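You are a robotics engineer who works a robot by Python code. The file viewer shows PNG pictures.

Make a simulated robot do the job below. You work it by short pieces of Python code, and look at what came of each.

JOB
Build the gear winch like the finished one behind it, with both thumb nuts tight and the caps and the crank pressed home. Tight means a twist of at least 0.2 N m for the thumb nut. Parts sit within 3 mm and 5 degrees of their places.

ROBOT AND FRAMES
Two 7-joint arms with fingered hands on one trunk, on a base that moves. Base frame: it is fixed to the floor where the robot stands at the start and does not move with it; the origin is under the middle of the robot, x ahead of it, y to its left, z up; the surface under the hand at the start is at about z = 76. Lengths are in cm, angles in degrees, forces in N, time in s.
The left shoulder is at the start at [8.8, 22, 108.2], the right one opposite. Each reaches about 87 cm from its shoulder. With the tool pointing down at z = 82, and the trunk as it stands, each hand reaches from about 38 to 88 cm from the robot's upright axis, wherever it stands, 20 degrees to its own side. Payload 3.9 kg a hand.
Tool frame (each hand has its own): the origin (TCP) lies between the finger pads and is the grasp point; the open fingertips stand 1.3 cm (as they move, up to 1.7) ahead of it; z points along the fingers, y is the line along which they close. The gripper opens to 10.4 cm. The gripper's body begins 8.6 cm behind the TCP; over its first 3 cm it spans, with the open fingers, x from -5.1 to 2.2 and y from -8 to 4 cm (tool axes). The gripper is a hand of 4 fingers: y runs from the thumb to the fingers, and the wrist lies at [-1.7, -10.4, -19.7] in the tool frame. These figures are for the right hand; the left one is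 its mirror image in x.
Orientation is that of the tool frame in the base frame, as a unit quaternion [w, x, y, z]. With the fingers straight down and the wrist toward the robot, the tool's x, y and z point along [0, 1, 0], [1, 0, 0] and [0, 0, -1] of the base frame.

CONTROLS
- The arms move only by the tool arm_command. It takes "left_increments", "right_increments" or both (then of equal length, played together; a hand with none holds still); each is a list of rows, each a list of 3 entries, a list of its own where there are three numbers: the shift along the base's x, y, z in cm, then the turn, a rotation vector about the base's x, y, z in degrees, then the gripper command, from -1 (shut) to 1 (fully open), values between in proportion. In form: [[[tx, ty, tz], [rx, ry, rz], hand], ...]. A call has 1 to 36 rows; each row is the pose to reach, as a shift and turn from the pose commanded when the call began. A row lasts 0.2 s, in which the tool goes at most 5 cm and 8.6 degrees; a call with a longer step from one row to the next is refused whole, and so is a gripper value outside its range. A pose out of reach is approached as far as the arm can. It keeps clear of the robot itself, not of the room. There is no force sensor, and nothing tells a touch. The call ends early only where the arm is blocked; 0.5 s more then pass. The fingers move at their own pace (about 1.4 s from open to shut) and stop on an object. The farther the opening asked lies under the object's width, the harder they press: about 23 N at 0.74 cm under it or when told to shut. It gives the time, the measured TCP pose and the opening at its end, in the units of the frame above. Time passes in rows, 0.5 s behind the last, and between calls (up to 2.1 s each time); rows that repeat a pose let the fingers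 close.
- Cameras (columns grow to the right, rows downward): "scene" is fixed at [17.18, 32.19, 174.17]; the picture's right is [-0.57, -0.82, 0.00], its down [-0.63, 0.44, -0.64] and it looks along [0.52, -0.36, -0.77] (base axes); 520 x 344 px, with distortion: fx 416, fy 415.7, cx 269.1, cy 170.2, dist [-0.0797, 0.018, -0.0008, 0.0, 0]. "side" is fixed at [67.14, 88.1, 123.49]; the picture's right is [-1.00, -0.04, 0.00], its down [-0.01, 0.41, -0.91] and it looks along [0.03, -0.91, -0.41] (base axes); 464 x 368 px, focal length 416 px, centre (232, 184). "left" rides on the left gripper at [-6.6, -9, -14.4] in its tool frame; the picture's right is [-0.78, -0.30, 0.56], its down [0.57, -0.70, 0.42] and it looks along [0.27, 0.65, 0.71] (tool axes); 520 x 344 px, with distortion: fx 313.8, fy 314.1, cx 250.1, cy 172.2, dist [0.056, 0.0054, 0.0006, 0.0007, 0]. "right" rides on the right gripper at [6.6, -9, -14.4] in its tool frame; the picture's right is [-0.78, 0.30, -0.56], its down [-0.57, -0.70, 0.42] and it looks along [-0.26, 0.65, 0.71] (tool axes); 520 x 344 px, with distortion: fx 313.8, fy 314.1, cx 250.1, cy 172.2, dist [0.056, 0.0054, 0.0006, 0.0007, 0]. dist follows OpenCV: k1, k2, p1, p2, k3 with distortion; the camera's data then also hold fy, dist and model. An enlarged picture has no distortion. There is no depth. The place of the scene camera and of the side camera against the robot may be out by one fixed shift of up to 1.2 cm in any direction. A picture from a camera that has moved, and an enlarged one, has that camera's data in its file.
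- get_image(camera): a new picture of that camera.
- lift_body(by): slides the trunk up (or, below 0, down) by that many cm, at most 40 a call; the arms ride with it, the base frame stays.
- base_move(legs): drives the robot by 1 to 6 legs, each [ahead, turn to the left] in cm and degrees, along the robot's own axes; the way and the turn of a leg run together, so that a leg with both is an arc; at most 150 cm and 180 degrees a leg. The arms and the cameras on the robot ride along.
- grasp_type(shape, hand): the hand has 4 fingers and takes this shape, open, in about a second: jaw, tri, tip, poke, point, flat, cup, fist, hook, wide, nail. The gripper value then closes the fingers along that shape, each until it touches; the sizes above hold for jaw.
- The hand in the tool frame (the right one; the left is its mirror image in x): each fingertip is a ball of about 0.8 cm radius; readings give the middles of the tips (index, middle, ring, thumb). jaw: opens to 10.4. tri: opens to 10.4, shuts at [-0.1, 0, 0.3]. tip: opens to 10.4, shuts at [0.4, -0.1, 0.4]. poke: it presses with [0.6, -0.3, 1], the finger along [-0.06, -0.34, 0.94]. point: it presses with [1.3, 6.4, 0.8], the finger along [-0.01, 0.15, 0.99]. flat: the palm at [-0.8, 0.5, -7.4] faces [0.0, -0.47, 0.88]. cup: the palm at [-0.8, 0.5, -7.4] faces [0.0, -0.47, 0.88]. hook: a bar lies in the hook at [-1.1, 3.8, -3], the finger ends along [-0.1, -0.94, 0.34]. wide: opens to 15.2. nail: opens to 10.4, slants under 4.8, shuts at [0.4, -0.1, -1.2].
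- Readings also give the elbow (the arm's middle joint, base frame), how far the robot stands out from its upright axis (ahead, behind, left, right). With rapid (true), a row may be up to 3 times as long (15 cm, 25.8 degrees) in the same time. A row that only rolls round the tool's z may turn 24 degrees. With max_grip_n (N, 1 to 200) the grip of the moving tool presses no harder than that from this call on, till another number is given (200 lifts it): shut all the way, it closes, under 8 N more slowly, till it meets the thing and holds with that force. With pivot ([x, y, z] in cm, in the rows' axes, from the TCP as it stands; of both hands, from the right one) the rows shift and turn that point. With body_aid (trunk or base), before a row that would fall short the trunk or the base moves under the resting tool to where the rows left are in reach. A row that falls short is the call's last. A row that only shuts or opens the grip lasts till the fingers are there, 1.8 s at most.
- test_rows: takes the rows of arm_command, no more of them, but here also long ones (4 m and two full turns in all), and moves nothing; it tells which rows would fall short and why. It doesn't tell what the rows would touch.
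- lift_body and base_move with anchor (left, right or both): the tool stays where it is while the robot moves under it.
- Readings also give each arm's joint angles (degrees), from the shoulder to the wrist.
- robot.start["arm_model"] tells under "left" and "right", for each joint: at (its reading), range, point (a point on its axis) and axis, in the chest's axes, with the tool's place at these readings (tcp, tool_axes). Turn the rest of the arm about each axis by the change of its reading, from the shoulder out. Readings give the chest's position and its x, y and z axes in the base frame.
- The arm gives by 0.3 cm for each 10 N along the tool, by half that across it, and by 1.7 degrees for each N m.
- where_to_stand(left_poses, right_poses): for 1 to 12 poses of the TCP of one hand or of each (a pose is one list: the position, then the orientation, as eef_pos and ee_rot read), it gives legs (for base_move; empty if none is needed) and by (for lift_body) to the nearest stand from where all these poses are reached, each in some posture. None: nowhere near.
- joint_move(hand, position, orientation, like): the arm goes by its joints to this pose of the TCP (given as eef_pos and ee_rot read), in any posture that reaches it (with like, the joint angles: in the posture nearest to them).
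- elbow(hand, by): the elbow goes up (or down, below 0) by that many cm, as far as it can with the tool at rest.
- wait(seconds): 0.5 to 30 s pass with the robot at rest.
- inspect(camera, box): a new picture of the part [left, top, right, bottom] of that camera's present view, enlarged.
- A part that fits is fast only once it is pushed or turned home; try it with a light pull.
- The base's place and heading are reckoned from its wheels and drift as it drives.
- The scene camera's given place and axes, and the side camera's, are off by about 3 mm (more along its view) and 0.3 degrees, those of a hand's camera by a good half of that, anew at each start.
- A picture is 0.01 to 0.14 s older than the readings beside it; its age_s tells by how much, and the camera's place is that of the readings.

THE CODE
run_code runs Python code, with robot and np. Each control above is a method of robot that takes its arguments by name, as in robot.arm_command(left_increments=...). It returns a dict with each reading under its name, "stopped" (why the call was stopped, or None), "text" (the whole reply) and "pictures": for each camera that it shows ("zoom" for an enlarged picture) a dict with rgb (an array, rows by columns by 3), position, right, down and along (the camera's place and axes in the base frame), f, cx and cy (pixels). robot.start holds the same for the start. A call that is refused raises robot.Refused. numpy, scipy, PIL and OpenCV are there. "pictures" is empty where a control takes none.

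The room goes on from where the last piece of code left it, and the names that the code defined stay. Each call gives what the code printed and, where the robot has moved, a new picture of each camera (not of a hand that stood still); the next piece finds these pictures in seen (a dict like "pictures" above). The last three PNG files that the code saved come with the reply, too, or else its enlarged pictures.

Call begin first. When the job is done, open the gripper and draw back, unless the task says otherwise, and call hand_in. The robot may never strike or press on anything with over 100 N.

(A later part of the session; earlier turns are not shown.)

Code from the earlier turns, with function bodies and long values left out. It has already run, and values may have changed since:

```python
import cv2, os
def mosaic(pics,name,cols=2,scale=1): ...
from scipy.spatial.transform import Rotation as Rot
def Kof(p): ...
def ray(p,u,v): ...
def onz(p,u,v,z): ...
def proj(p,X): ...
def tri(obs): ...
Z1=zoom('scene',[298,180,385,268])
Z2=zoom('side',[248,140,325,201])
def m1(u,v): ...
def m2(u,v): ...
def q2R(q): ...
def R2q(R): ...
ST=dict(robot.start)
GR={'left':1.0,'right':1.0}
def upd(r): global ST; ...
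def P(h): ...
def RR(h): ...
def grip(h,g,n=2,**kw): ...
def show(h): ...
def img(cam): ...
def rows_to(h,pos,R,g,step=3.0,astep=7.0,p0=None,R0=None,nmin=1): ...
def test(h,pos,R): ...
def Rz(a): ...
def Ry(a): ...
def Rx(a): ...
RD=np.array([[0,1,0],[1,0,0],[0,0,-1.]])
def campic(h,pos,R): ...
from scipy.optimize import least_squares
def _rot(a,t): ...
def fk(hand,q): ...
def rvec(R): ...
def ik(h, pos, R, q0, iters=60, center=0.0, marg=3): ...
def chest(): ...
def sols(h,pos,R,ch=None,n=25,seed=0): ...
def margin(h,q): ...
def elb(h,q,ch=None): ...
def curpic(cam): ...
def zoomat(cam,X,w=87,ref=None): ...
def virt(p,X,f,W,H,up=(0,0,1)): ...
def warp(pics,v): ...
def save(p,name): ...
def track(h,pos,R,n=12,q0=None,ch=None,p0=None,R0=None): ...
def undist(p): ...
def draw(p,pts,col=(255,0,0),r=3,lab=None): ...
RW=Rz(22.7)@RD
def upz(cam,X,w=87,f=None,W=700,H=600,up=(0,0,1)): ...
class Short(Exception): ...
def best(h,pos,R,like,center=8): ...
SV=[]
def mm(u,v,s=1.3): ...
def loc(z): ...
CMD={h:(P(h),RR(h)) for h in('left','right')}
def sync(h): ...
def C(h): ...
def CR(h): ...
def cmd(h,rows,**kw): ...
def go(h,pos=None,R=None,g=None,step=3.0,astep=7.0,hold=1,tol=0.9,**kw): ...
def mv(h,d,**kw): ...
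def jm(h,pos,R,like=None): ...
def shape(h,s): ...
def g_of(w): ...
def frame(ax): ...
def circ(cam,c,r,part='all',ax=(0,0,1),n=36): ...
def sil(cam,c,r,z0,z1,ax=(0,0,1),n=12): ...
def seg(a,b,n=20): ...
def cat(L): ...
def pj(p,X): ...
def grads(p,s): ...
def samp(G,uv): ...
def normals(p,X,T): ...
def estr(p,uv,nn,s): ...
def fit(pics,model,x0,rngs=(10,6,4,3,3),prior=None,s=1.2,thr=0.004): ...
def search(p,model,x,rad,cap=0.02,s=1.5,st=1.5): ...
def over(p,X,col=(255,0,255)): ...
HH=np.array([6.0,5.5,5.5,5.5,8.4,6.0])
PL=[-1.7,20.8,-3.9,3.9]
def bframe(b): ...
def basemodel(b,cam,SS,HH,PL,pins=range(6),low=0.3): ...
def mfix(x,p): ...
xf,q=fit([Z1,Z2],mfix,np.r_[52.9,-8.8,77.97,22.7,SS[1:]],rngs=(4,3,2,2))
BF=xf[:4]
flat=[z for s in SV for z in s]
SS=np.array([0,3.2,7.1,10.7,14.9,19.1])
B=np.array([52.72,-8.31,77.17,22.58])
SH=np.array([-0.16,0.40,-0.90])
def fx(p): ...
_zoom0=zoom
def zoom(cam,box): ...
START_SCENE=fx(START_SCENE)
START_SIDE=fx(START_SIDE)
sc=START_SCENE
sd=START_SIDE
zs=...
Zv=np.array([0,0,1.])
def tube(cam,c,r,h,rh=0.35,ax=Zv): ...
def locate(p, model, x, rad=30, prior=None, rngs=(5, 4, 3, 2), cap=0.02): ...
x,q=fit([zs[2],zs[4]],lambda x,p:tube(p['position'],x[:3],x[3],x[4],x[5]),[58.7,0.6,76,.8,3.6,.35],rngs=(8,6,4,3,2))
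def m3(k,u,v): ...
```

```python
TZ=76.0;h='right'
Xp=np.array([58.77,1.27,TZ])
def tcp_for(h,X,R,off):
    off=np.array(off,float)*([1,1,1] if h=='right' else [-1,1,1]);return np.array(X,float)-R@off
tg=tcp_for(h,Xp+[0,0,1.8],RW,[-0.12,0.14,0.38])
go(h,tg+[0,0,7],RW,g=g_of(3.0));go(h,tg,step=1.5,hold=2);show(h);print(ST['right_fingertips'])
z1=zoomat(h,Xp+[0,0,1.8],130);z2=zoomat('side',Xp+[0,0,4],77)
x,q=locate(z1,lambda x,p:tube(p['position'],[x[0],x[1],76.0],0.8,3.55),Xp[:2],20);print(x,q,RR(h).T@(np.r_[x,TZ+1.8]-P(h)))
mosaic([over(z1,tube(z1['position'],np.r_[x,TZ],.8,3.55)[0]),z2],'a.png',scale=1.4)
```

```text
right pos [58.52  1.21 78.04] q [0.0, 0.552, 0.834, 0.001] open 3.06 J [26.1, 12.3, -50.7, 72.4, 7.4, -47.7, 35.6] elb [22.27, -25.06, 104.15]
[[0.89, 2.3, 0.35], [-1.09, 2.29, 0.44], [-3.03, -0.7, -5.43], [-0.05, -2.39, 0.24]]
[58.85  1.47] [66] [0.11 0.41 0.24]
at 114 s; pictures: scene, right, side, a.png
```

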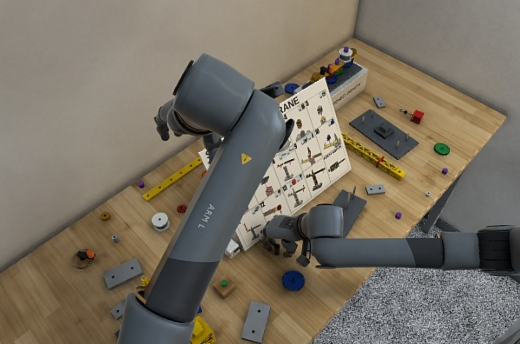

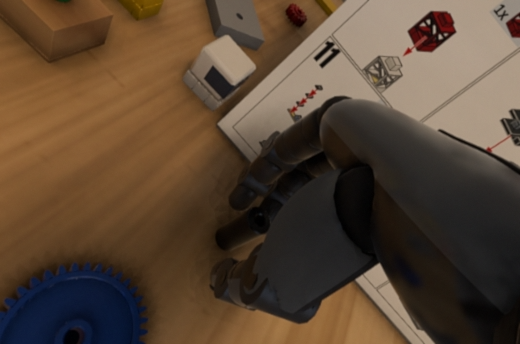

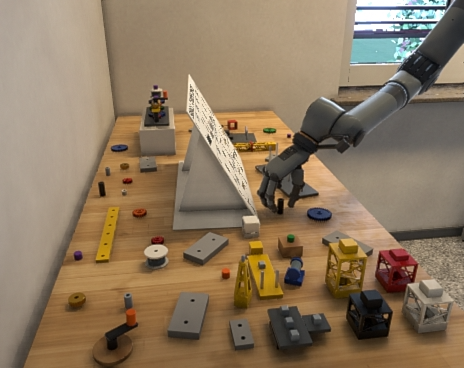

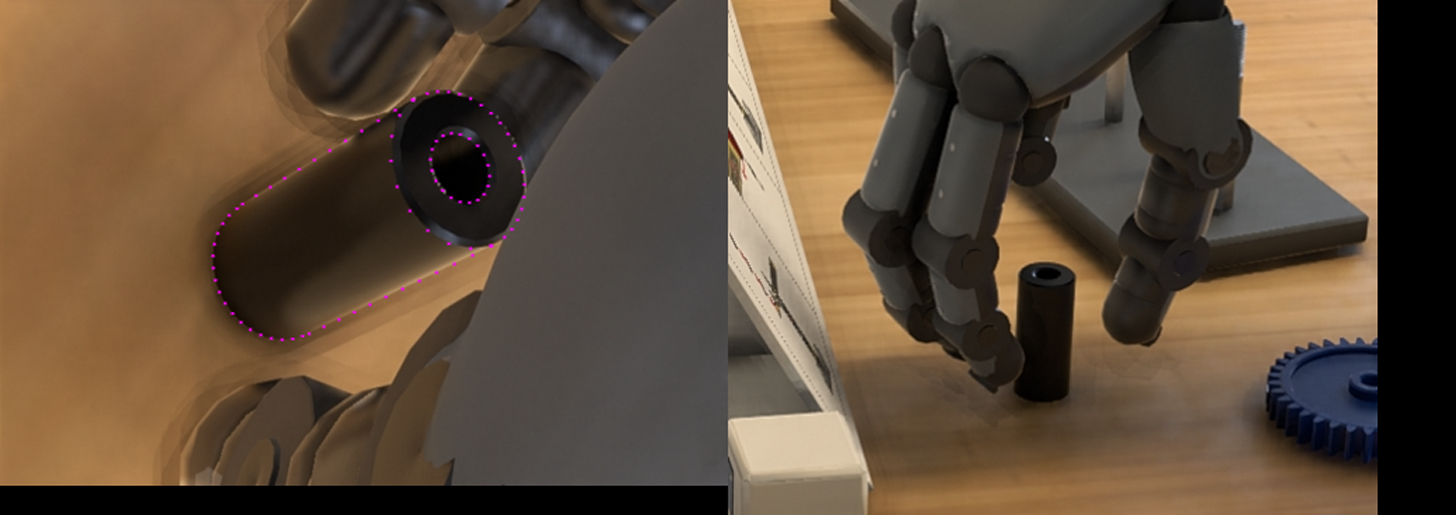

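```python
mv(h,RW@np.array([0.2,0.22,0])+[0,0,0.1],hold=1)
r=grip(h,g_of(2.2),1,max_grip_n=5);r=grip(h,-1,3,max_grip_n=5);show(h);print(ST['right_fingertips'])
z1=zoomat(h,Xp+[0,0,1.8],130);z2=zoomat('side',Xp+[0,0,3],60)
def tube5(r,hh,z,rh=0.35): return lambda x,p:tube(p['position'],[x[0],x[1],z],r,hh,rh,ax=[x[2],x[3],1])
x,q=locate(z1,tube5(.8,3.55,TZ),[58.85,1.47,0,0],20,prior=[1,1,.1,.1]);print(x,q,RR(h).T@(np.r_[x[:2],TZ+1.8]-P(h)))
x2,q=locate(z2,tube5(.8,3.55,TZ),[58.8,1.3,0,0],10,prior=[1,1,.1,.01]);print(x2,q)
mosaic([over(z1,tube5(.8,3.55,TZ)(x,z1)[0]),over(z2,tube5(.8,3.55,TZ)(x2,z2)[0])],'a.png',scale=1.4)
```

```text
right pos [58.66  1.44 78.35] q [0.0, 0.552, 0.834, 0.001] open 0.7 J [26.4, 11.9, -50.7, 72.1, 7.3, -47.9, 35.7] elb [22.15, -25.05, 104.63]
[[0.74, 1.07, 0.44], [-1.07, 1.19, 0.38], [-3.07, -0.71, -5.89], [-0.02, -1.17, 0.15]]
[58.85  1.58  0.01 -0.01] [35] [0.05 0.23 0.55]
[58.72  1.34  0.05 -0.  ] [64]
at 117 s; pictures: scene, right, side, a.png
```

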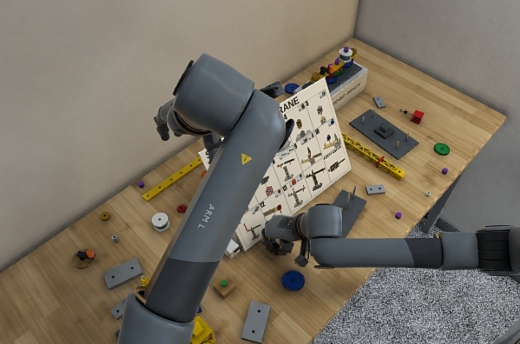

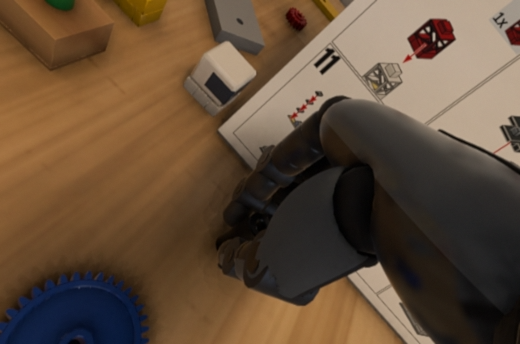

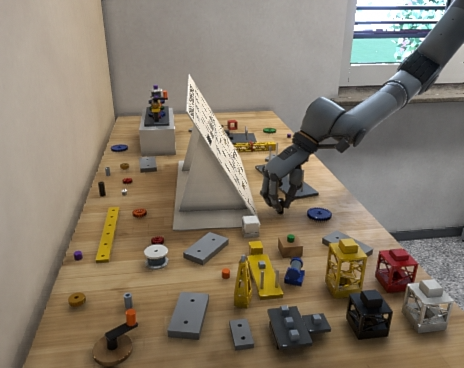

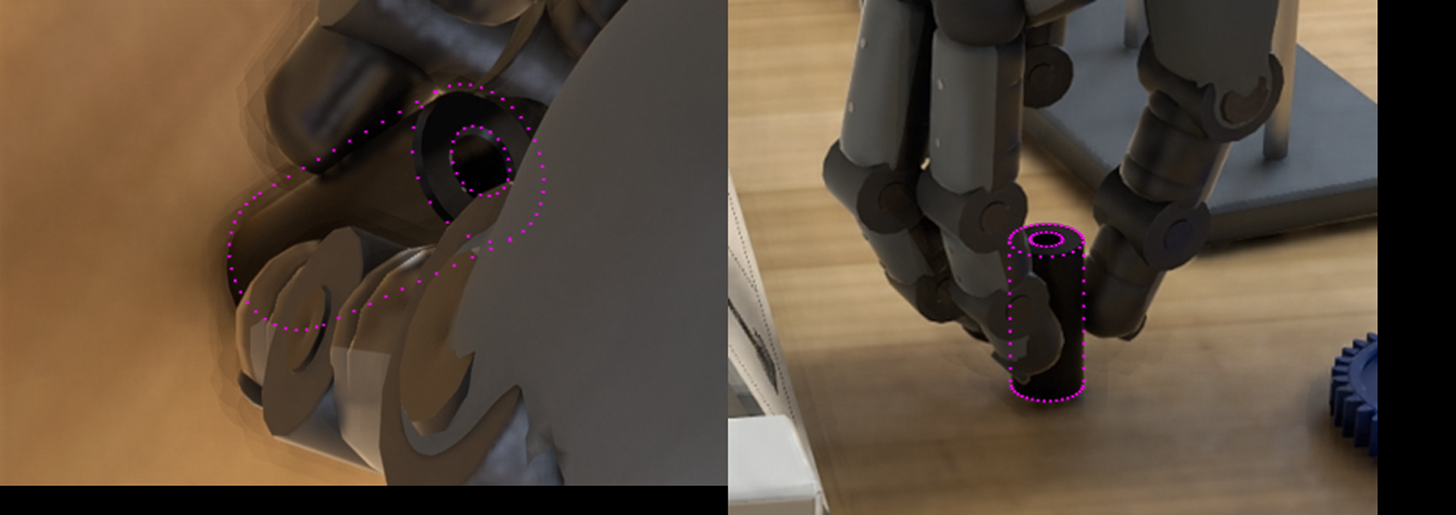

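```python
def pin(k,z=None,b=None):
    o,u,v=bframe(B if b is None else b);return o+u*SS[k]+Zv*(HH[k] if z is None else z)
INH=RR(h).T@(np.array([58.8,1.4,TZ])-C(h));print('bottom in tool',INH)
mv(h,[0,0,2.4],step=0.8);mv(h,[0,0,11],step=2)
go(h,pin(5)+[0,0,5]-RW@INH,step=3);go(h,pin(5)+[0,0,0.8]-RW@INH,step=1.5,hold=2);show(h);print(ST['right_fingertips'])
Xb=C(h)+CR(h)@INH
z1=zoomat(h,Xb+[0,0,0.5],130);z2=zoomat('side',Xb+[0,0,0],60);z3=zoomat(h,pin(3,3),220);z4=zoomat('scene',Xb,70)
M=lambda p:cat([tube(p['position'],Xb,.8,3.55),basemodel(B,p['position'],SS,HH,PL)])[0]
mosaic([over(z,M(z)) for z in(z1,z2,z3,z4)],'a.png',scale=1.4)
```

```text
bottom in tool [-0.21 -0.01  2.28]
right pos [ 60.05 -25.8   86.24] q [-0.001, 0.552, 0.834, 0.001] open 0.58 J [15.4, 42.1, -27.9, 94.6, 40.5, -51.7, 6.4] elb [17.19, -40.44, 108.25]
[[0.74, 1.07, 0.44], [-1.07, 1.19, 0.38], [-3.03, -0.46, -6.32], [-0.02, -1.24, 0.3]]
at 124 s; pictures: scene, right, side, a.png
```

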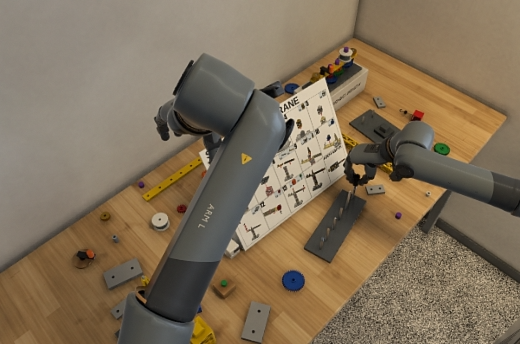

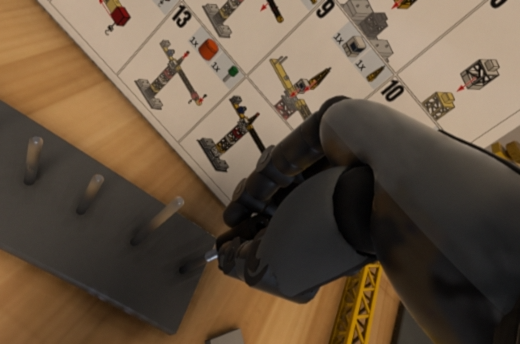

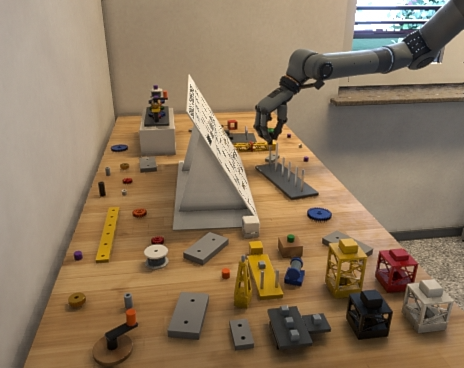

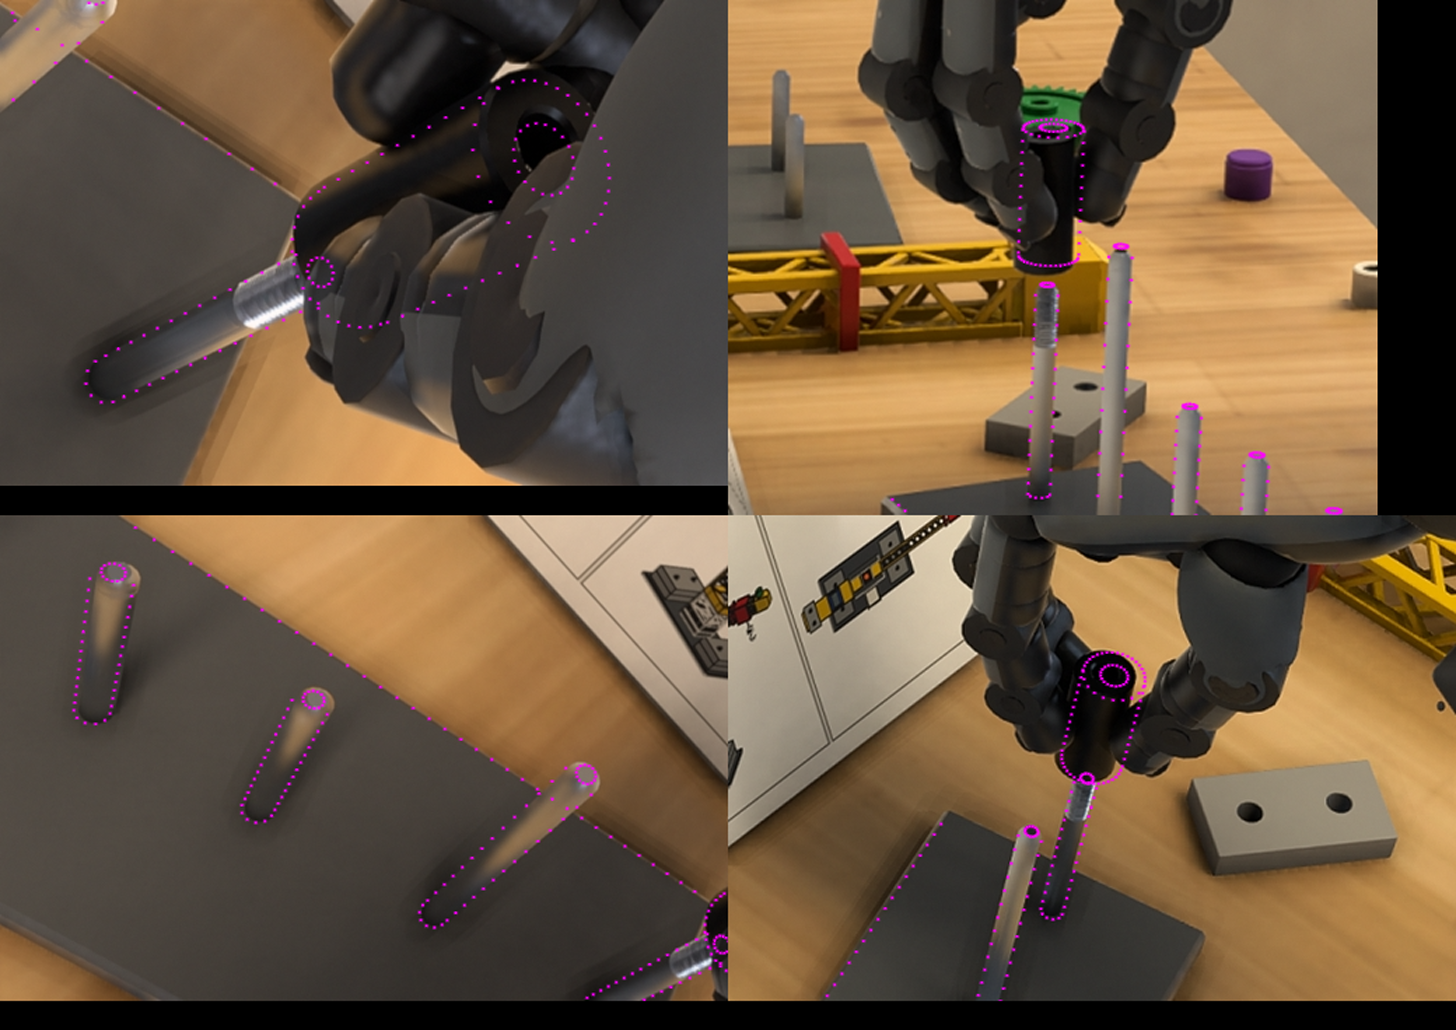

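```python
LOW=np.full(6,0.3)   # height above which each pin is still bare
def bmodel(b,cam,pins=range(6),edges=True):
    o,u,v=bframe(b);L=[]
    for k in pins:
        c=o+u*SS[k]
        if LOW[k]<HH[k]-0.5: L+=[sil(cam,c,0.3,LOW[k],HH[k]-0.3,n=14)]
        if LOW[k]<HH[k]: L+=[circ(cam,c+Zv*HH[k],0.165,n=14)]
        if LOW[k]<0.5:L.append(circ(cam,c,0.3,'near',n=12))
    if edges: L+=[seg(o+u*PL[0]+v*PL[3],o+u*PL[1]+v*PL[3],40)]
    return cat(L)
def shifted(p,d):
    q=dict(p);q['position']=np.array(p['position'])-d;return q
def register(pics,pr=0.3,rngs=(8,5,3,2),edges=True):
    x,q=fit(pics,lambda x,p:bmodel(np.r_[B[:3]+x,B[3]],p['position'],edges=edges),np.zeros(3),rngs=rngs,prior=[pr]*3)
    return [shifted(p,x) for p in pics],x,q
def pmodel(fn): return lambda x,p:fn(p['position'],x[:3],np.array([x[3],x[4],1.]))
def fitpart(pics,fn,x0,k,rngs=(10,7,5,3,2),prior=(.4,.4,.2,.05,.05)):
    x,q=fit(pics,pmodel(fn),x0,rngs=rngs,prior=prior)
    print('part-pin',x[:3]-pin(k),'tilt deg',np.degrees(x[3:5]),'inl',q);return x
BLACK=lambda cam,c,ax:tube(cam,c,.8,3.55,.35,ax)
(a1,a3),d,q=register([z1,z3]);print(d,q)
(a2,),d,q=register([z2],0.05,(3,2,2),False);print(d,q)
(a4,),d,q=register([z4],0.05,(4,3,2),False);print(d,q)
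x=fitpart([a1,a2,a4],BLACK,np.r_[Xb+[.08,0,-.15],0,0],5)
def view(pics,fn,x,name='a.png',scale=1.0,cols=3):
    mosaic([over(p,cat([pmodel(fn)(x,p),bmodel(B,p['position'])])[0]) for p in pics],name,cols=cols,scale=scale)
view([a1,a2,a4],BLACK,x)
```

```text
[ 0.09 -0.01 -0.09] [42, 136]
[ 0.    0.01 -0.02] [96]
[0.04 0.   0.  ] [69]
part-pin [0.14 0.04 0.63] tilt deg [ 1.91 -0.23] inl [38, 48, 61]
at 124 s; pictures: a.png
```

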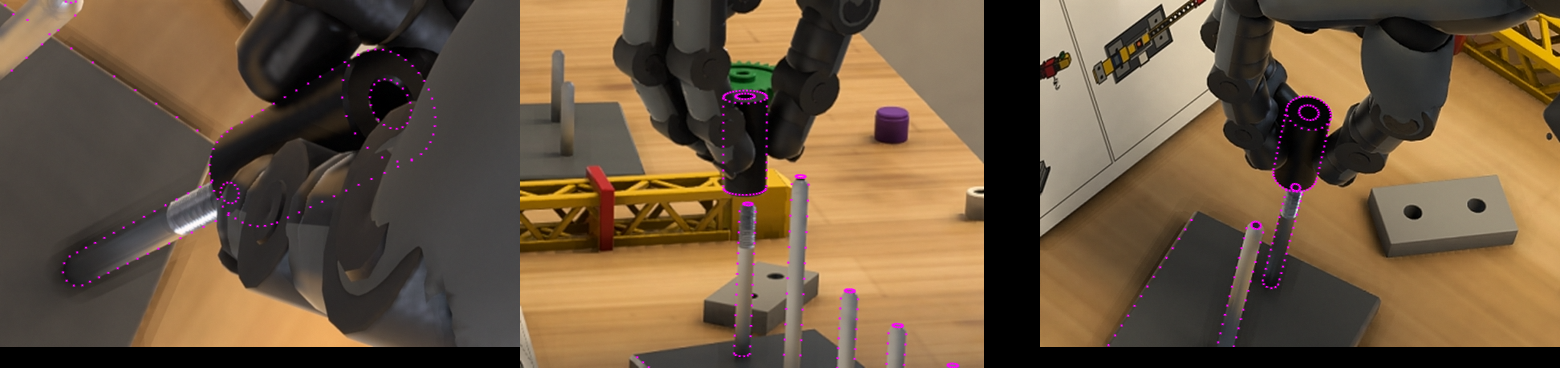

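```python
HELD={}
def setheld(h,x):
    HELD[h]=(CR(h).T@(np.array(x[:3])-C(h)),CR(h).T@np.array([x[3],x[4],1.]))
def predict(h):
    c,a=HELD[h];a=CR(h)@a;return np.r_[C(h)+CR(h)@c,a[:2]/a[2]]
def measure(h,fn,k,cams=('hand','side','scene'),wh=130,rngs=(9,6,4,3,2),prior=(.3,.3,.2,.05,.05),dz=0.5):
    x0=predict(h);Xb=x0[:3];pics=[];info=[]
    if 'hand' in cams:
        z1=zoomat(h,Xb+[0,0,dz],wh);kk=np.clip(k+(-2 if h=='right' else 2),0,5);z3=zoomat(h,(pin(kk,3)+pin(k,3)*0.5)/1.5,230)
        (a1,a3),d,q=register([z1,z3]);pics.append(a1);info.append((d.round(2).tolist(),q))
    for c,w in(('side',62),('scene',75)):
        if c in cams:
            (a,),d,q=register([zoomat(c,Xb+[0,0,-1],w)],0.05,(4,3,2),False);pics.append(a);info.append((d.round(2).tolist(),q))
    if max(np.abs(i[0]).max() for i in info)>0.22: print(' reg',info)
    x=fitpart(pics,fn,x0,k,rngs,prior);setheld(h,x);return x,pics
def correct(h,x,k,dz=None,tilt=1.0):
    a=np.array([x[3],x[4],1.]);a/=np.linalg.norm(a);rv=np.cross(a,Zv)*tilt
    if np.degrees(np.linalg.norm(rv))<0.6: rv=rv*0
    Rn=Rot.from_rotvec(rv).as_matrix()@CR(h);tg=pin(k)+Zv*(x[2]-pin(k)[2] if dz is None else dz)
    go(h,tg-Rn@HELD[h][0],Rn,step=1.0,hold=2)
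def align(h,fn,k,dz=0.3,n=4,tol=0.045,**kw):
    for i in range(n):
        x,pics=measure(h,fn,k,**kw);e=x[:3]-pin(k)
        if np.hypot(e[0],e[1])<tol and abs(e[2]-dz)<0.15 and np.degrees(np.hypot(x[3],x[4]))<1.5: break
        if i<n-1: correct(h,x,k,dz,tilt=1.0 if i<2 else 0)
    return x,pics
setheld(h,x);correct(h,x,5,0.3)
x,pics=align(h,BLACK,5)
for dz in (0.5,0.4,0.6):
    mv(h,[0,0,-dz],step=0.25,hold=1);print(C(h)-P(h));x,pics=measure(h,BLACK,5)
view(pics,BLACK,x)
```

```text
part-pin [-0.07  0.05  0.38] tilt deg [-0.06 -0.15] inl [39, 69, 60]
part-pin [ 0.01 -0.02  0.25] tilt deg [-0.22 -0.26] inl [37, 64, 62]
[0.09 0.13 0.08]
part-pin [-0.01 -0.07 -0.23] tilt deg [-0.02 -0.37] inl [38, 54, 54]
[0.15 0.04 0.01]
part-pin [-0.01  0.02 -0.61] tilt deg [ 0.  -0.3] inl [34, 54, 57]
[-0.    0.1   0.06]
part-pin [ 0.03 -0.02 -1.27] tilt deg [ 0.2  -0.15] inl [40, 54, 63]
at 128 s; pictures: scene, right, side, a.png
```

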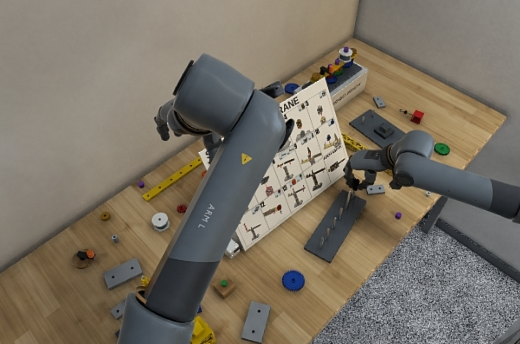

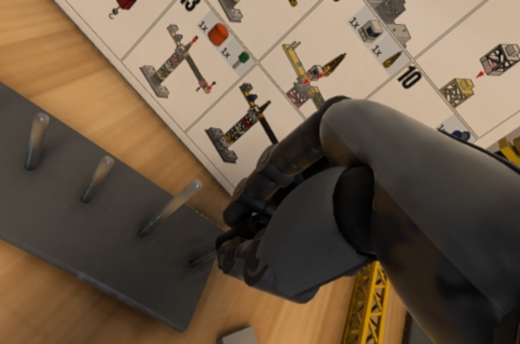

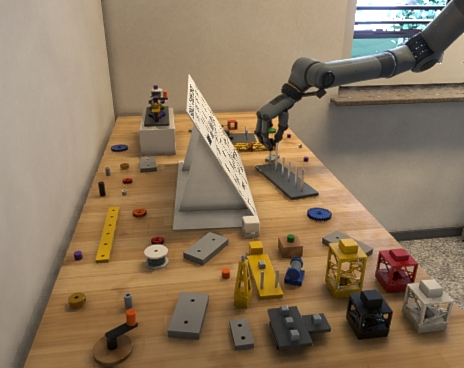

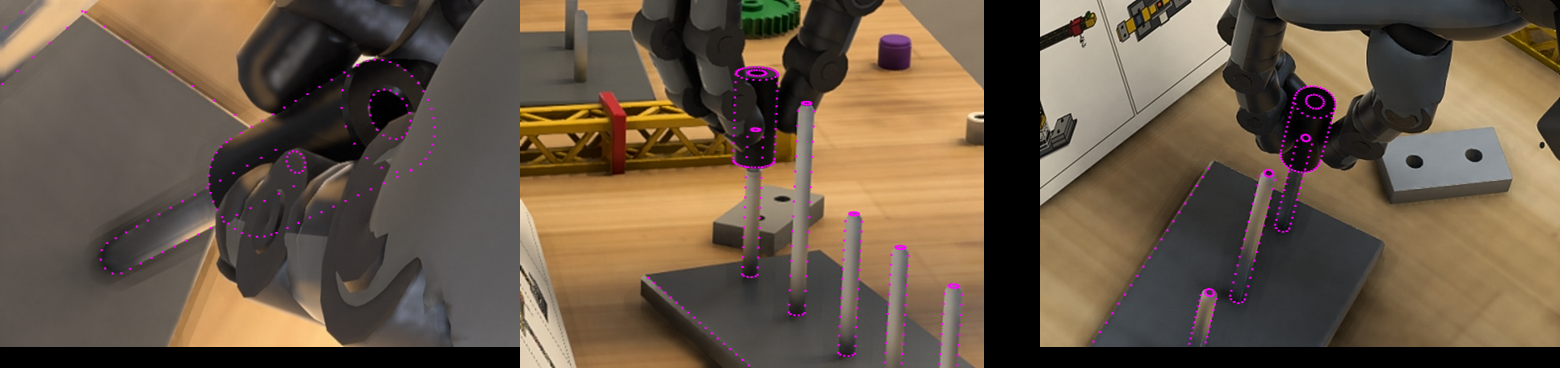

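```python
for dz in (2.0,2.3):
    mv(h,[0,0,-dz],step=0.5,hold=1);print(C(h)-P(h));x,pics=measure(h,BLACK,5)
grip(h,g_of(3.0),3);mv(h,[0,0,12],step=2);LOW[5]=3.7
z0=zoomat('side',pin(5,2),62)
XW=np.array([48.96,-46.09,77.85])+SH;XG=np.array([58.49,-62.85,77.84])+SH
R0=Rz(0)@RD
go(h,[XW[0],XW[1]-2,86],R0);show(h)
z1=zoomat(h,XW,87);z2=zoomat('side',XW,50);z3=zoomat('scene',XW,60)
mosaic([z0,z1,z2,z3],'a.png')
```

```text
[ 0.06 -0.11  0.16]
part-pin [-0.03 -0.01 -3.25] tilt deg [-0.41  0.2 ] inl [40, 61, 46]
[-0.02 -0.04  0.06]
part-pin [-0.04 -0.01 -5.47] tilt deg [0.14 0.29] inl [34, 50, 59]
right pos [ 48.71 -47.8   85.99] q [-0.002, 0.706, 0.708, 0.001] open 2.96 J [-13.3, 54.5, -4.1, 101.4, 45.9, -44.2, 10.8] elb [4.13, -45.82, 111.94]
at 137 s; pictures: scene, right, side, a.png
```

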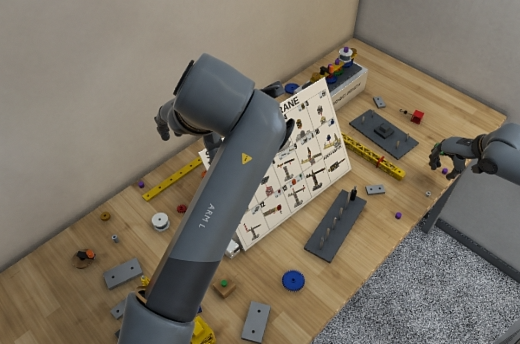

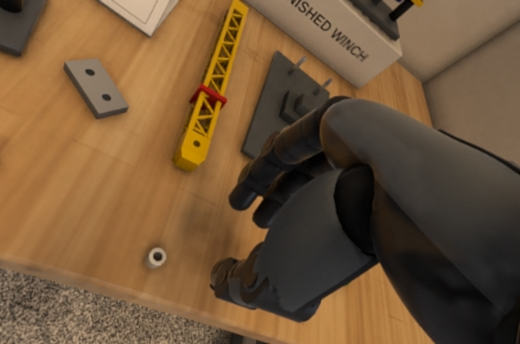

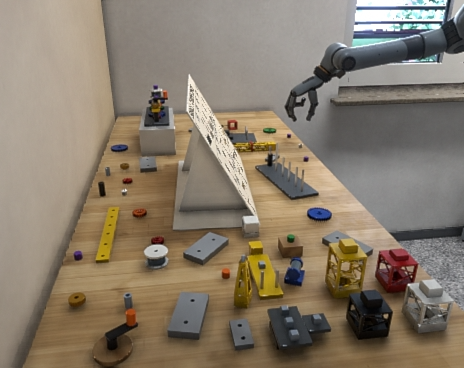

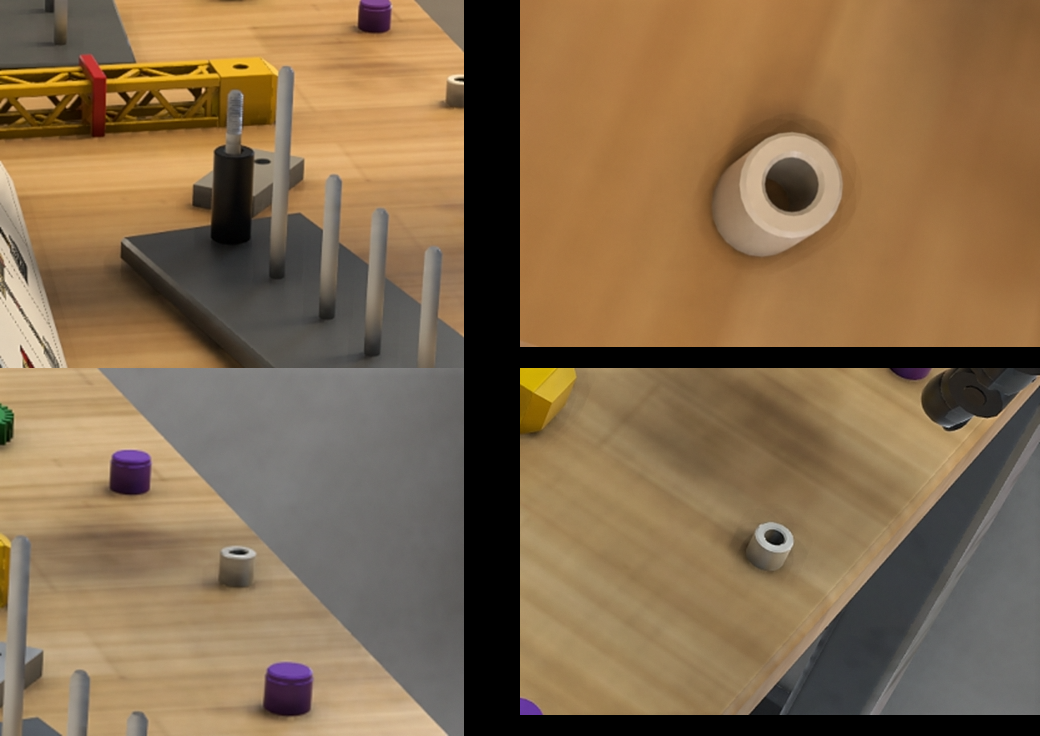

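```python
x,q=locate(z1,lambda x,p:tube(p['position'],[x[0],x[1],76.0],0.63,1.15),XW[:2],30);print(x,q)
xx,q=fit([z1],lambda x,p:tube(p['position'],[x[0],x[1],76.0],x[2],x[3],x[4]),np.r_[x,.63,1.15,.35],rngs=(4,3,2));print(xx,q)
Xp=np.r_[xx[:2],TZ];OFF=np.array([0.0,0.15,0.38])
tg=tcp_for(h,Xp+[0,0,1.3],R0,OFF)
go(h,tg+[0,0,3],R0,g=g_of(2.8));go(h,tg,step=1,hold=2)
WH=lambda cam,c,ax:tube(cam,c,xx[2],xx[3],.35,ax)
def cpic(z,h):
    q=dict(z);c=campic(h,C(h),CR(h));q['position']=c['position']
    for k in('right','down','along'): q[k]=c[k]
    return q
for i in range(8):
    z=cpic(zoomat(h,Xp+[0,0,.6],100),h)
    x,q=locate(z,lambda x,p:tube(p['position'],[x[0],x[1],76.0],xx[2],xx[3]),Xp[:2],20)
    print(round(C(h)[2],2),P(h)[2],x,q,np.array(ST['right_fingertips'])[[0,1,3],2])
    if i<7: mv(h,[0,0,-0.12],hold=1)
zz=zoomat('side',Xp+[0,0,1],45)
mv(h,[0,0,0.5]);mosaic([z,zz],'a.png')
```

```text
[ 48.62 -45.66] [54]
[ 48.65 -45.65   0.65   1.09   0.33] [86]
77.68 77.59 [ 48.8  -45.84] [56] [0.37 0.36 0.32]
77.56 77.39 [ 48.79 -45.8 ] [60] [0.37 0.36 0.32]
77.44 77.3 [ 48.78 -45.79] [57] [0.37 0.36 0.32]
77.32 77.28 [ 48.79 -45.82] [67] [0.37 0.36 0.35]
77.2 77.27 [ 48.7  -45.76] [78] [0.37 0.36 0.35]
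77.08 77.26 [ 48.67 -45.7 ] [75] [0.37 0.31 0.35]
76.96 77.33 [ 48.45 -45.65] [61] [0.47 0.34 0.32]
76.84 77.33 [ 48.42 -45.61] [43] [0.33 0.34 0.32]
at 144 s; pictures: scene, right, side, a.png
```

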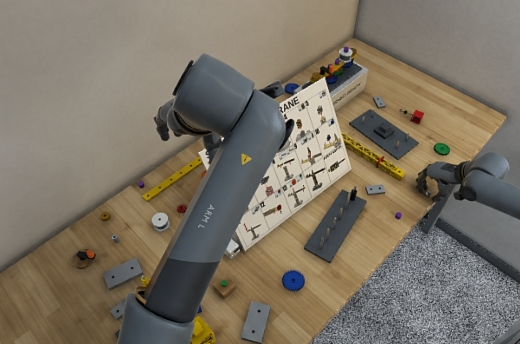

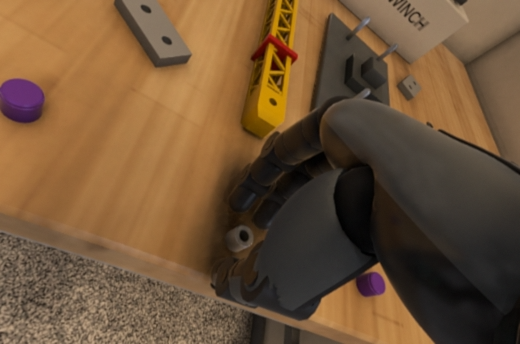

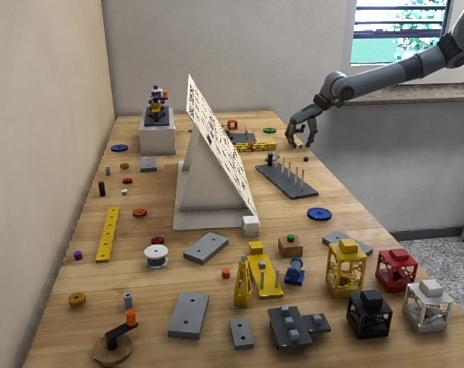

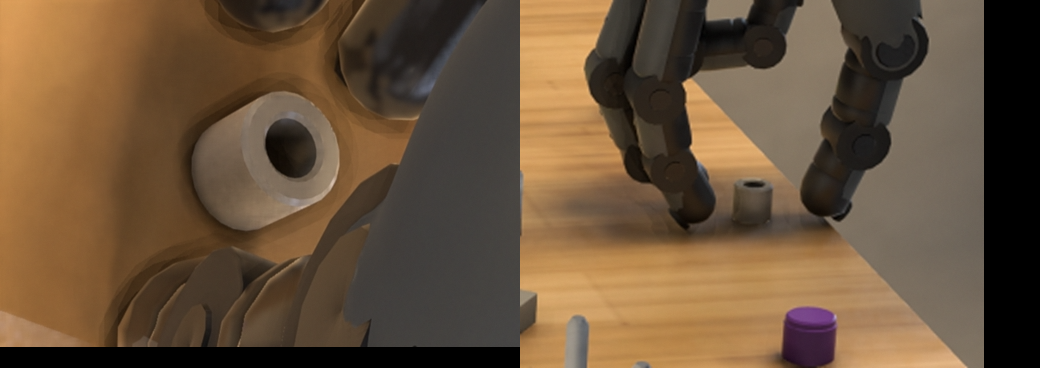

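```python
OFF=np.array([0.02,0.2,0.38])
def center_on(h,fn,Xp,off,n=2,w=110,rad=20,tol=0.06):
    off=np.array(off,float)*([1,1,1] if h=='right' else [-1,1,1])
    for i in range(n+1):
        z=zoomat(h,np.array(Xp)+[0,0,.6],w);zc=cpic(z,h);zc['position'][2]=0.5*(zc['position'][2]+z['position'][2])
        x,q=locate(zc,lambda x,p:fn(p['position'],np.array([x[0],x[1],Xp[2]]),Zv),Xp[:2],rad);Xp=np.r_[x,Xp[2]]
        zz=C(h)[2];t=np.r_[x,zz-0.38];e=CR(h).T@(t-C(h))-off;e[2]=0;print(' part',x,q,'off',e[:2])
        if np.linalg.norm(e)<tol or i==n: break
        d=CR(h)@e;d[2]=0
        if np.linalg.norm(d)>0.8: raise Short('big offset')
        mv(h,d,hold=1)
    return Xp,over(zc,fn(zc['position'],Xp,Zv)[0])
mv(h,[0,0,0.1]);Xp,z=center_on(h,WH,np.array([48.79,-45.82,TZ]),OFF);mv(h,[0,0,-0.06])
r=grip(h,g_of(1.8),1,max_grip_n=5);r=grip(h,-1,3,max_grip_n=5);print(ST['right_opening'],ST['right_fingertips'])
setheld(h,np.r_[Xp,0,0]);z1=zoomat(h,Xp+[0,0,.6],100)
mv(h,[0,0,2.4],step=0.8);print(ST['right_opening'],ST['right_fingertips']);z2=zoomat(h,predict(h)[:3]+[0,0,.6],100);z3=zoomat('side',predict(h)[:3],45)
mosaic([z1,z2,z3],'a.png',cols=3)
```

```text
part [ 48.75 -45.86] [72] off [-0.23  0.05]
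 part [ 48.76 -45.92] [74] off [-0.06  0.01]
0.2 [[0.85, 1.13, 0.45], [-1.08, 0.65, 0.27], [-3.0, -0.59, -5.89], [-0.07, -1.17, 0.32]]
0.34 [[0.77, 1.11, 0.4], [-1.08, 0.65, 0.27], [-3.0, -0.53, -6.16], [-0.07, -1.17, 0.32]]
at 150 s; pictures: scene, right, side, a.png
```

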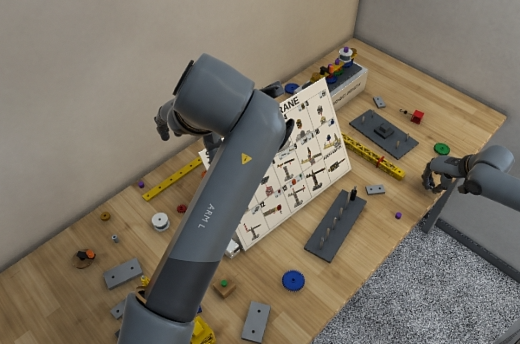

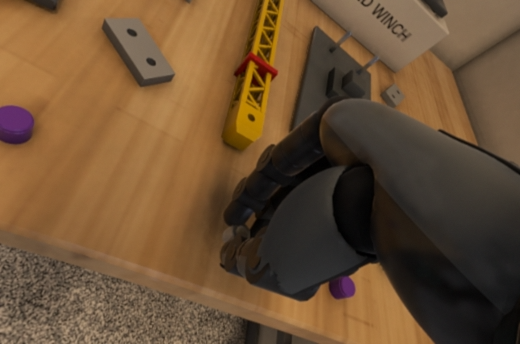

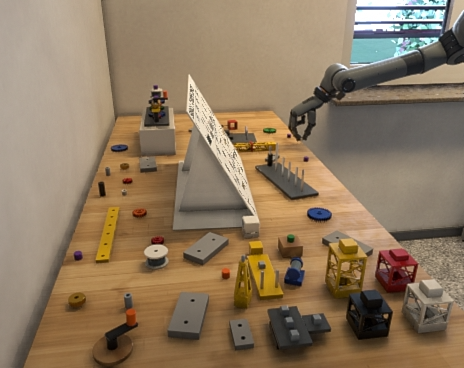

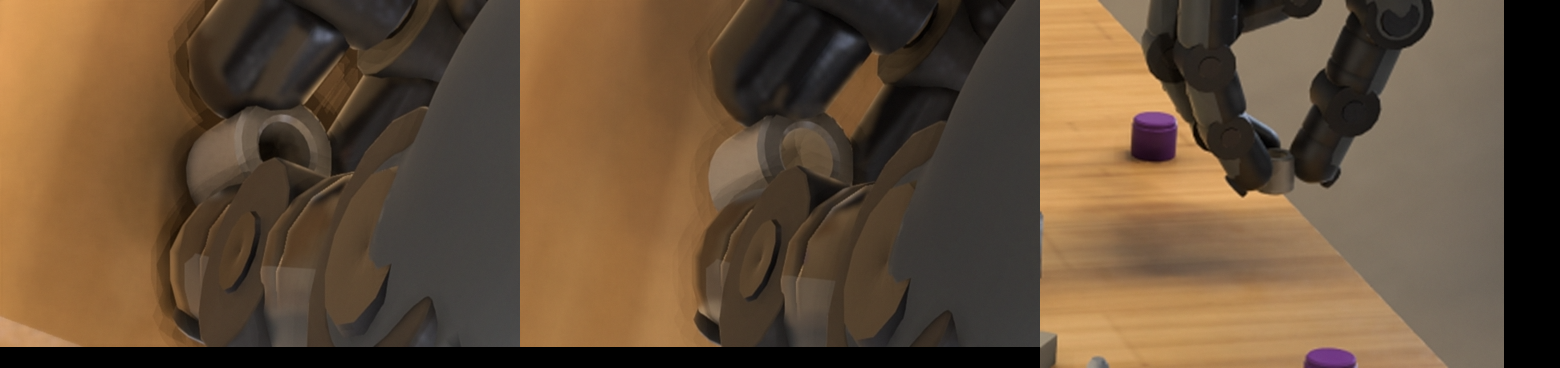

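```python
WH=lambda cam,c,ax:tube(cam,c,.645,1.12,.34,ax)
def over_pin(h,k,R,dz=0.9,zs=90):
    if C(h)[2]<zs: go(h,[C(h)[0],C(h)[1],zs],step=2)
    t=pin(k)+Zv*dz-R@HELD[h][0];go(h,[t[0],t[1],max(zs,t[2]+1)],R,step=3);go(h,t,step=1.5,hold=2)
over_pin(h,3,RW)
x,pics=measure(h,WH,3,wh=100,rngs=(14,9,6,4,3,2));view(pics,WH,x)
```

```text
part-pin [-0.06  0.03  0.82] tilt deg [0.13 0.79] inl [39, 41, 40]
at 155 s; pictures: scene, right, side, a.png
```

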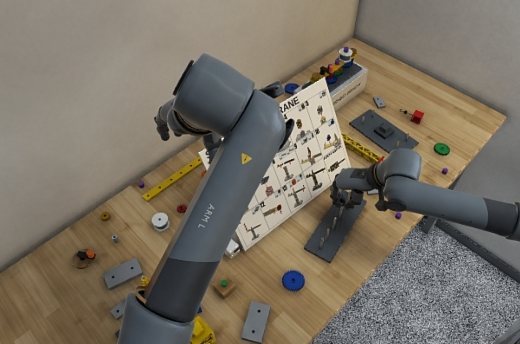

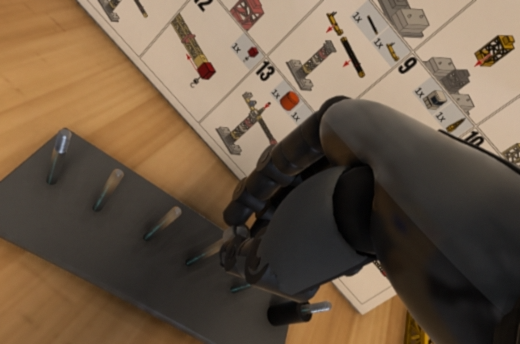

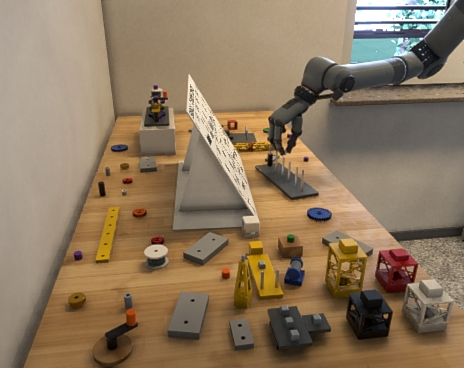

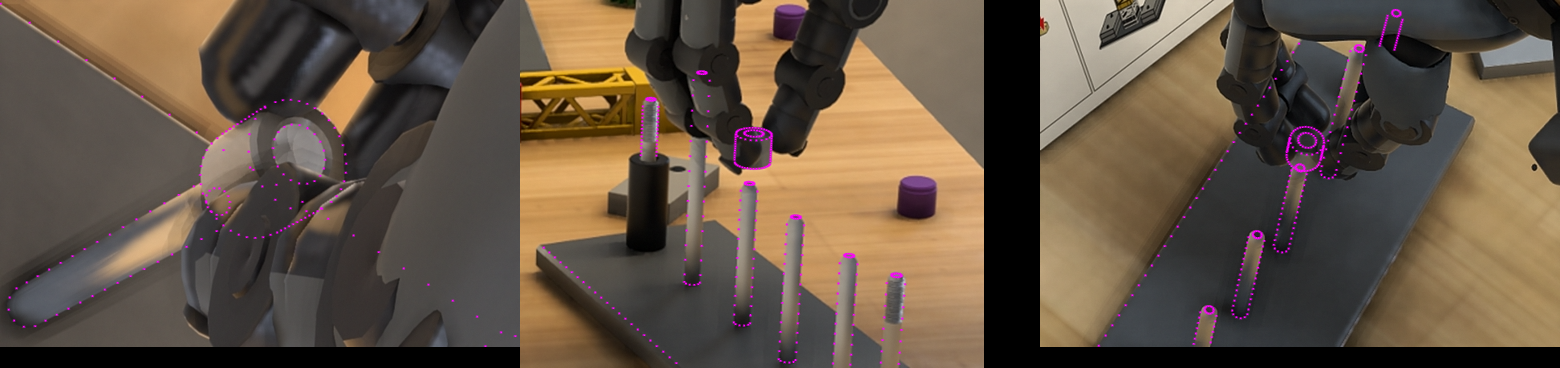

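```python
def insert(h,fn,k,steps,**kw):
    x=predict(h)
    for dz in steps:
        zexp=x[2]-dz;mv(h,[0,0,-dz],step=0.3 if dz<1 else 0.5,hold=1);x,pics=measure(h,fn,k,**kw)
        if x[2]-zexp>0.22 or P(h)[2]-C(h)[2]>0.3 or np.degrees(np.hypot(x[3],x[4]))>4:
            view(pics,fn,x);raise Short('resists')
    return x,pics
correct(h,x,3,0.3,tilt=0);x,pics=align(h,WH,3,wh=100)
x,pics=insert(h,WH,3,(0.55,0.5,1.0,1.0),wh=100)
grip(h,g_of(3.0),3);mv(h,[0,0,9],step=2);LOW[3]=1.2
z0=zoomat('side',pin(3,2),62)
XB=np.array([49.88,2.55,TZ])
go(h,[XB[0],XB[1]-3,89],RW,g=g_of(7.2));go(h,tcp_for(h,XB+[0,0,1.6],RW,OFF),step=1.5,hold=2);show(h)
z1=zoomat(h,XB+[0,0,.8],200);z2=zoomat('side',XB+[0,0,1],60)
mosaic([z0,z1,z2],'a.png',cols=3)
```

```text
part-pin [-0.05 -0.02  0.32] tilt deg [0.07 0.85] inl [39, 40, 37]
part-pin [ 0.02 -0.    0.29] tilt deg [0.25 0.36] inl [40, 40, 38]
part-pin [ 0.05  0.05 -0.29] tilt deg [0.45 2.03] inl [41, 37, 24]
part-pin [ 0.04  0.02 -0.67] tilt deg [0.2  1.23] inl [42, 45, 31]
part-pin [ 0.01  0.02 -1.59] tilt deg [ 0.66 -0.28] inl [40, 38, 41]
part-pin [ 0.02  0.05 -2.59] tilt deg [ 0.34 -1.48] inl [33, 31, 43]
right pos [49.68  2.47 77.98] q [-0.003, 0.554, 0.833, 0.002] open 7.27 J [13.7, 15.2, -54.5, 87.8, -3.6, -53.0, 41.7] elb [16.21, -27.14, 102.11]
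at 167 s; pictures: scene, right, side, a.png
```

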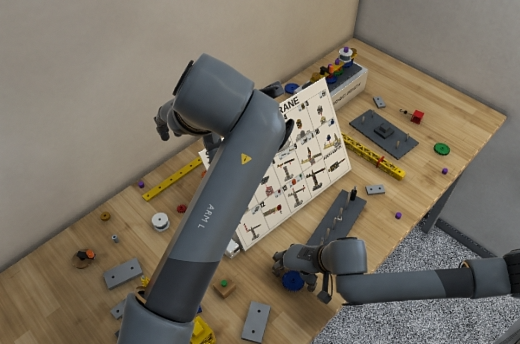

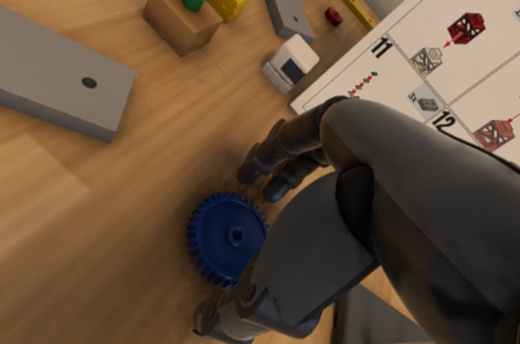

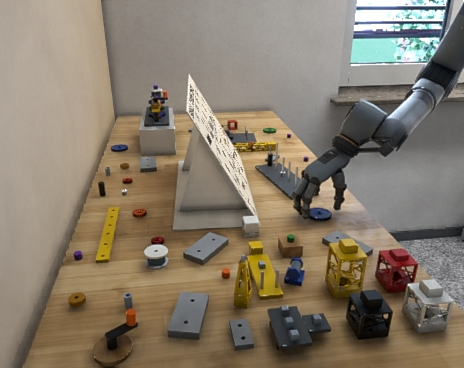

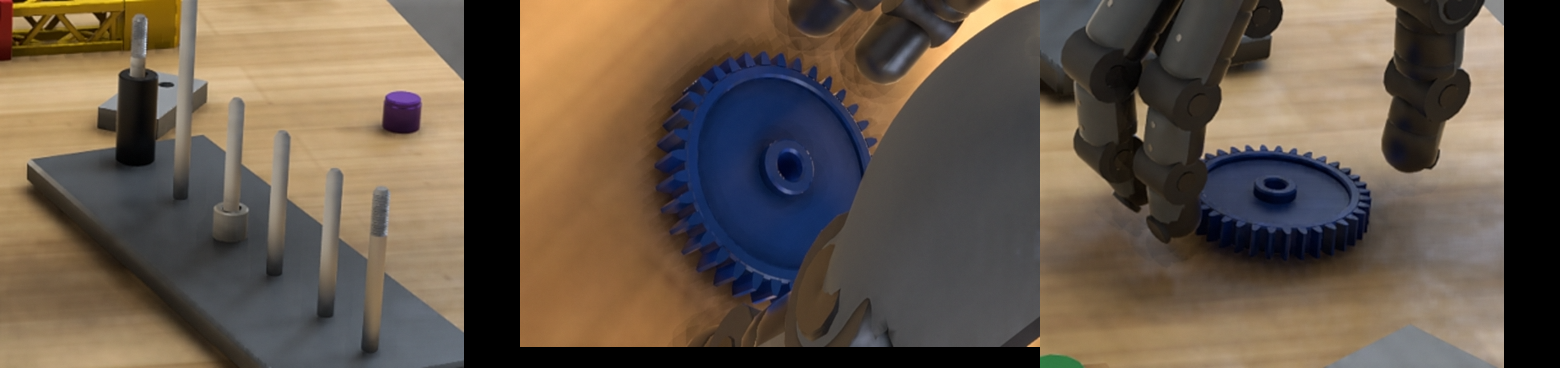

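```python
def gear(cam,c,ax,N,ph=None,ht=0.8,hh=1.1,rhub=0.62,rin=0.48,hr=0.05,rim=True):
    c=np.array(c,float);a,b,w=frame(ax);rp=0.075*N
    L=[circ(cam,c+w*hh,0.35,'all',w,n=24),circ(cam,c+w*(hh-0.02),rhub,'all',w,n=32)]
    if rim: L+=[circ(cam,c+w*(ht+hr),rp-rin,'all',w,n=48)]
    if ph is not None:
        th=np.radians(ph)+np.arange(N)*2*np.pi/N;er=np.outer(np.cos(th),a)+np.outer(np.sin(th),b);et=np.outer(-np.sin(th),a)+np.outer(np.cos(th),b)
        for s in(1,-1):
            for rr,hw,sl in((rp-0.03,0.112,0.25),(rp+0.08,0.072,0.45)):
                T=er-s*sl*et;L.append((c+w*ht+er*rr+s*hw*et,T/np.linalg.norm(T,axis=1,keepdims=True)))
    return cat(L)
def phase(p,c,ax,N,**kw):
    ps=np.arange(0,360/N,360/N/24);s_=[]
    for ph in ps:
        X,T=gear(p['position'],c,ax,N,ph,**kw);X=X[-4*N:];T=T[-4*N:];uv,nn=normals(p,X,T);s_.append(np.minimum(estr(p,uv[None],nn[None],1.0),0.03).mean())
    return ps[int(np.argmax(s_))],np.max(s_)/np.mean(s_)
print(frame(Zv))
out=[]
for p in (zs[1],zs[3],zs[5],z1,z2):
    x,q=locate(p,lambda x,p:gear(p['position'],[x[0],x[1],TZ],Zv,36),XB[:2],12);ph=phase(p,np.r_[x,TZ],Zv,36);print(x,q,ph,phase(p,np.r_[x,TZ],Zv,38)[1])
    y,q=fit([p],lambda x,p:gear(p['position'],[x[0],x[1],TZ],Zv,36,x[2],x[3],1.1,x[4],x[5],x[6]),np.r_[x,ph[0],.8,.62,.48,.05],rngs=(3,2,2),prior=[1,1,5,.2,.2,.2,.2]);print('   ',y,q)
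    out.append(over(p,gear(p['position'],[y[0],y[1],TZ],Zv,36,y[2],y[3],1.1,y[4],y[5],y[6])[0]))
mosaic([out[0],out[1],out[3],out[2]],'a.png',scale=1.4)
```

```text
(array([1., 0., 0.]), array([0., 1., 0.]), array([0., 0., 1.]))
[49.77  2.57] [81] (np.float64(8.333333333333334), np.float64(1.3530564379187995)) 2.0197861557279135
    [49.76  2.57  8.82  1.03  0.62  0.47 -0.11] [244]
[49.93  2.71] [65] (np.float64(2.5), np.float64(1.165715613827022)) 1.3447481246305957
    [49.91  2.7   1.79  0.78  0.65  0.49 -0.02] [140]
[49.92  2.5 ] [88] (np.float64(7.916666666666667), np.float64(1.2443229555328648)) 1.5583999715790828
    [49.92  2.52  8.93  1.03  0.62  0.46 -0.09] [244]
[50.   2.7] [58] (np.float64(7.083333333333334), np.float64(1.50291752284386)) 1.53072115852598
    [49.98  2.72  7.37  0.86  0.66  0.48  0.01] [134]
[49.87  2.67] [59] (np.float64(9.166666666666668), np.float64(1.2949692468810219)) 1.5979017111625462
    [49.88  2.67  8.8   0.82  0.6   0.38  0.05] [140]
at 167 s; pictures: a.png
```

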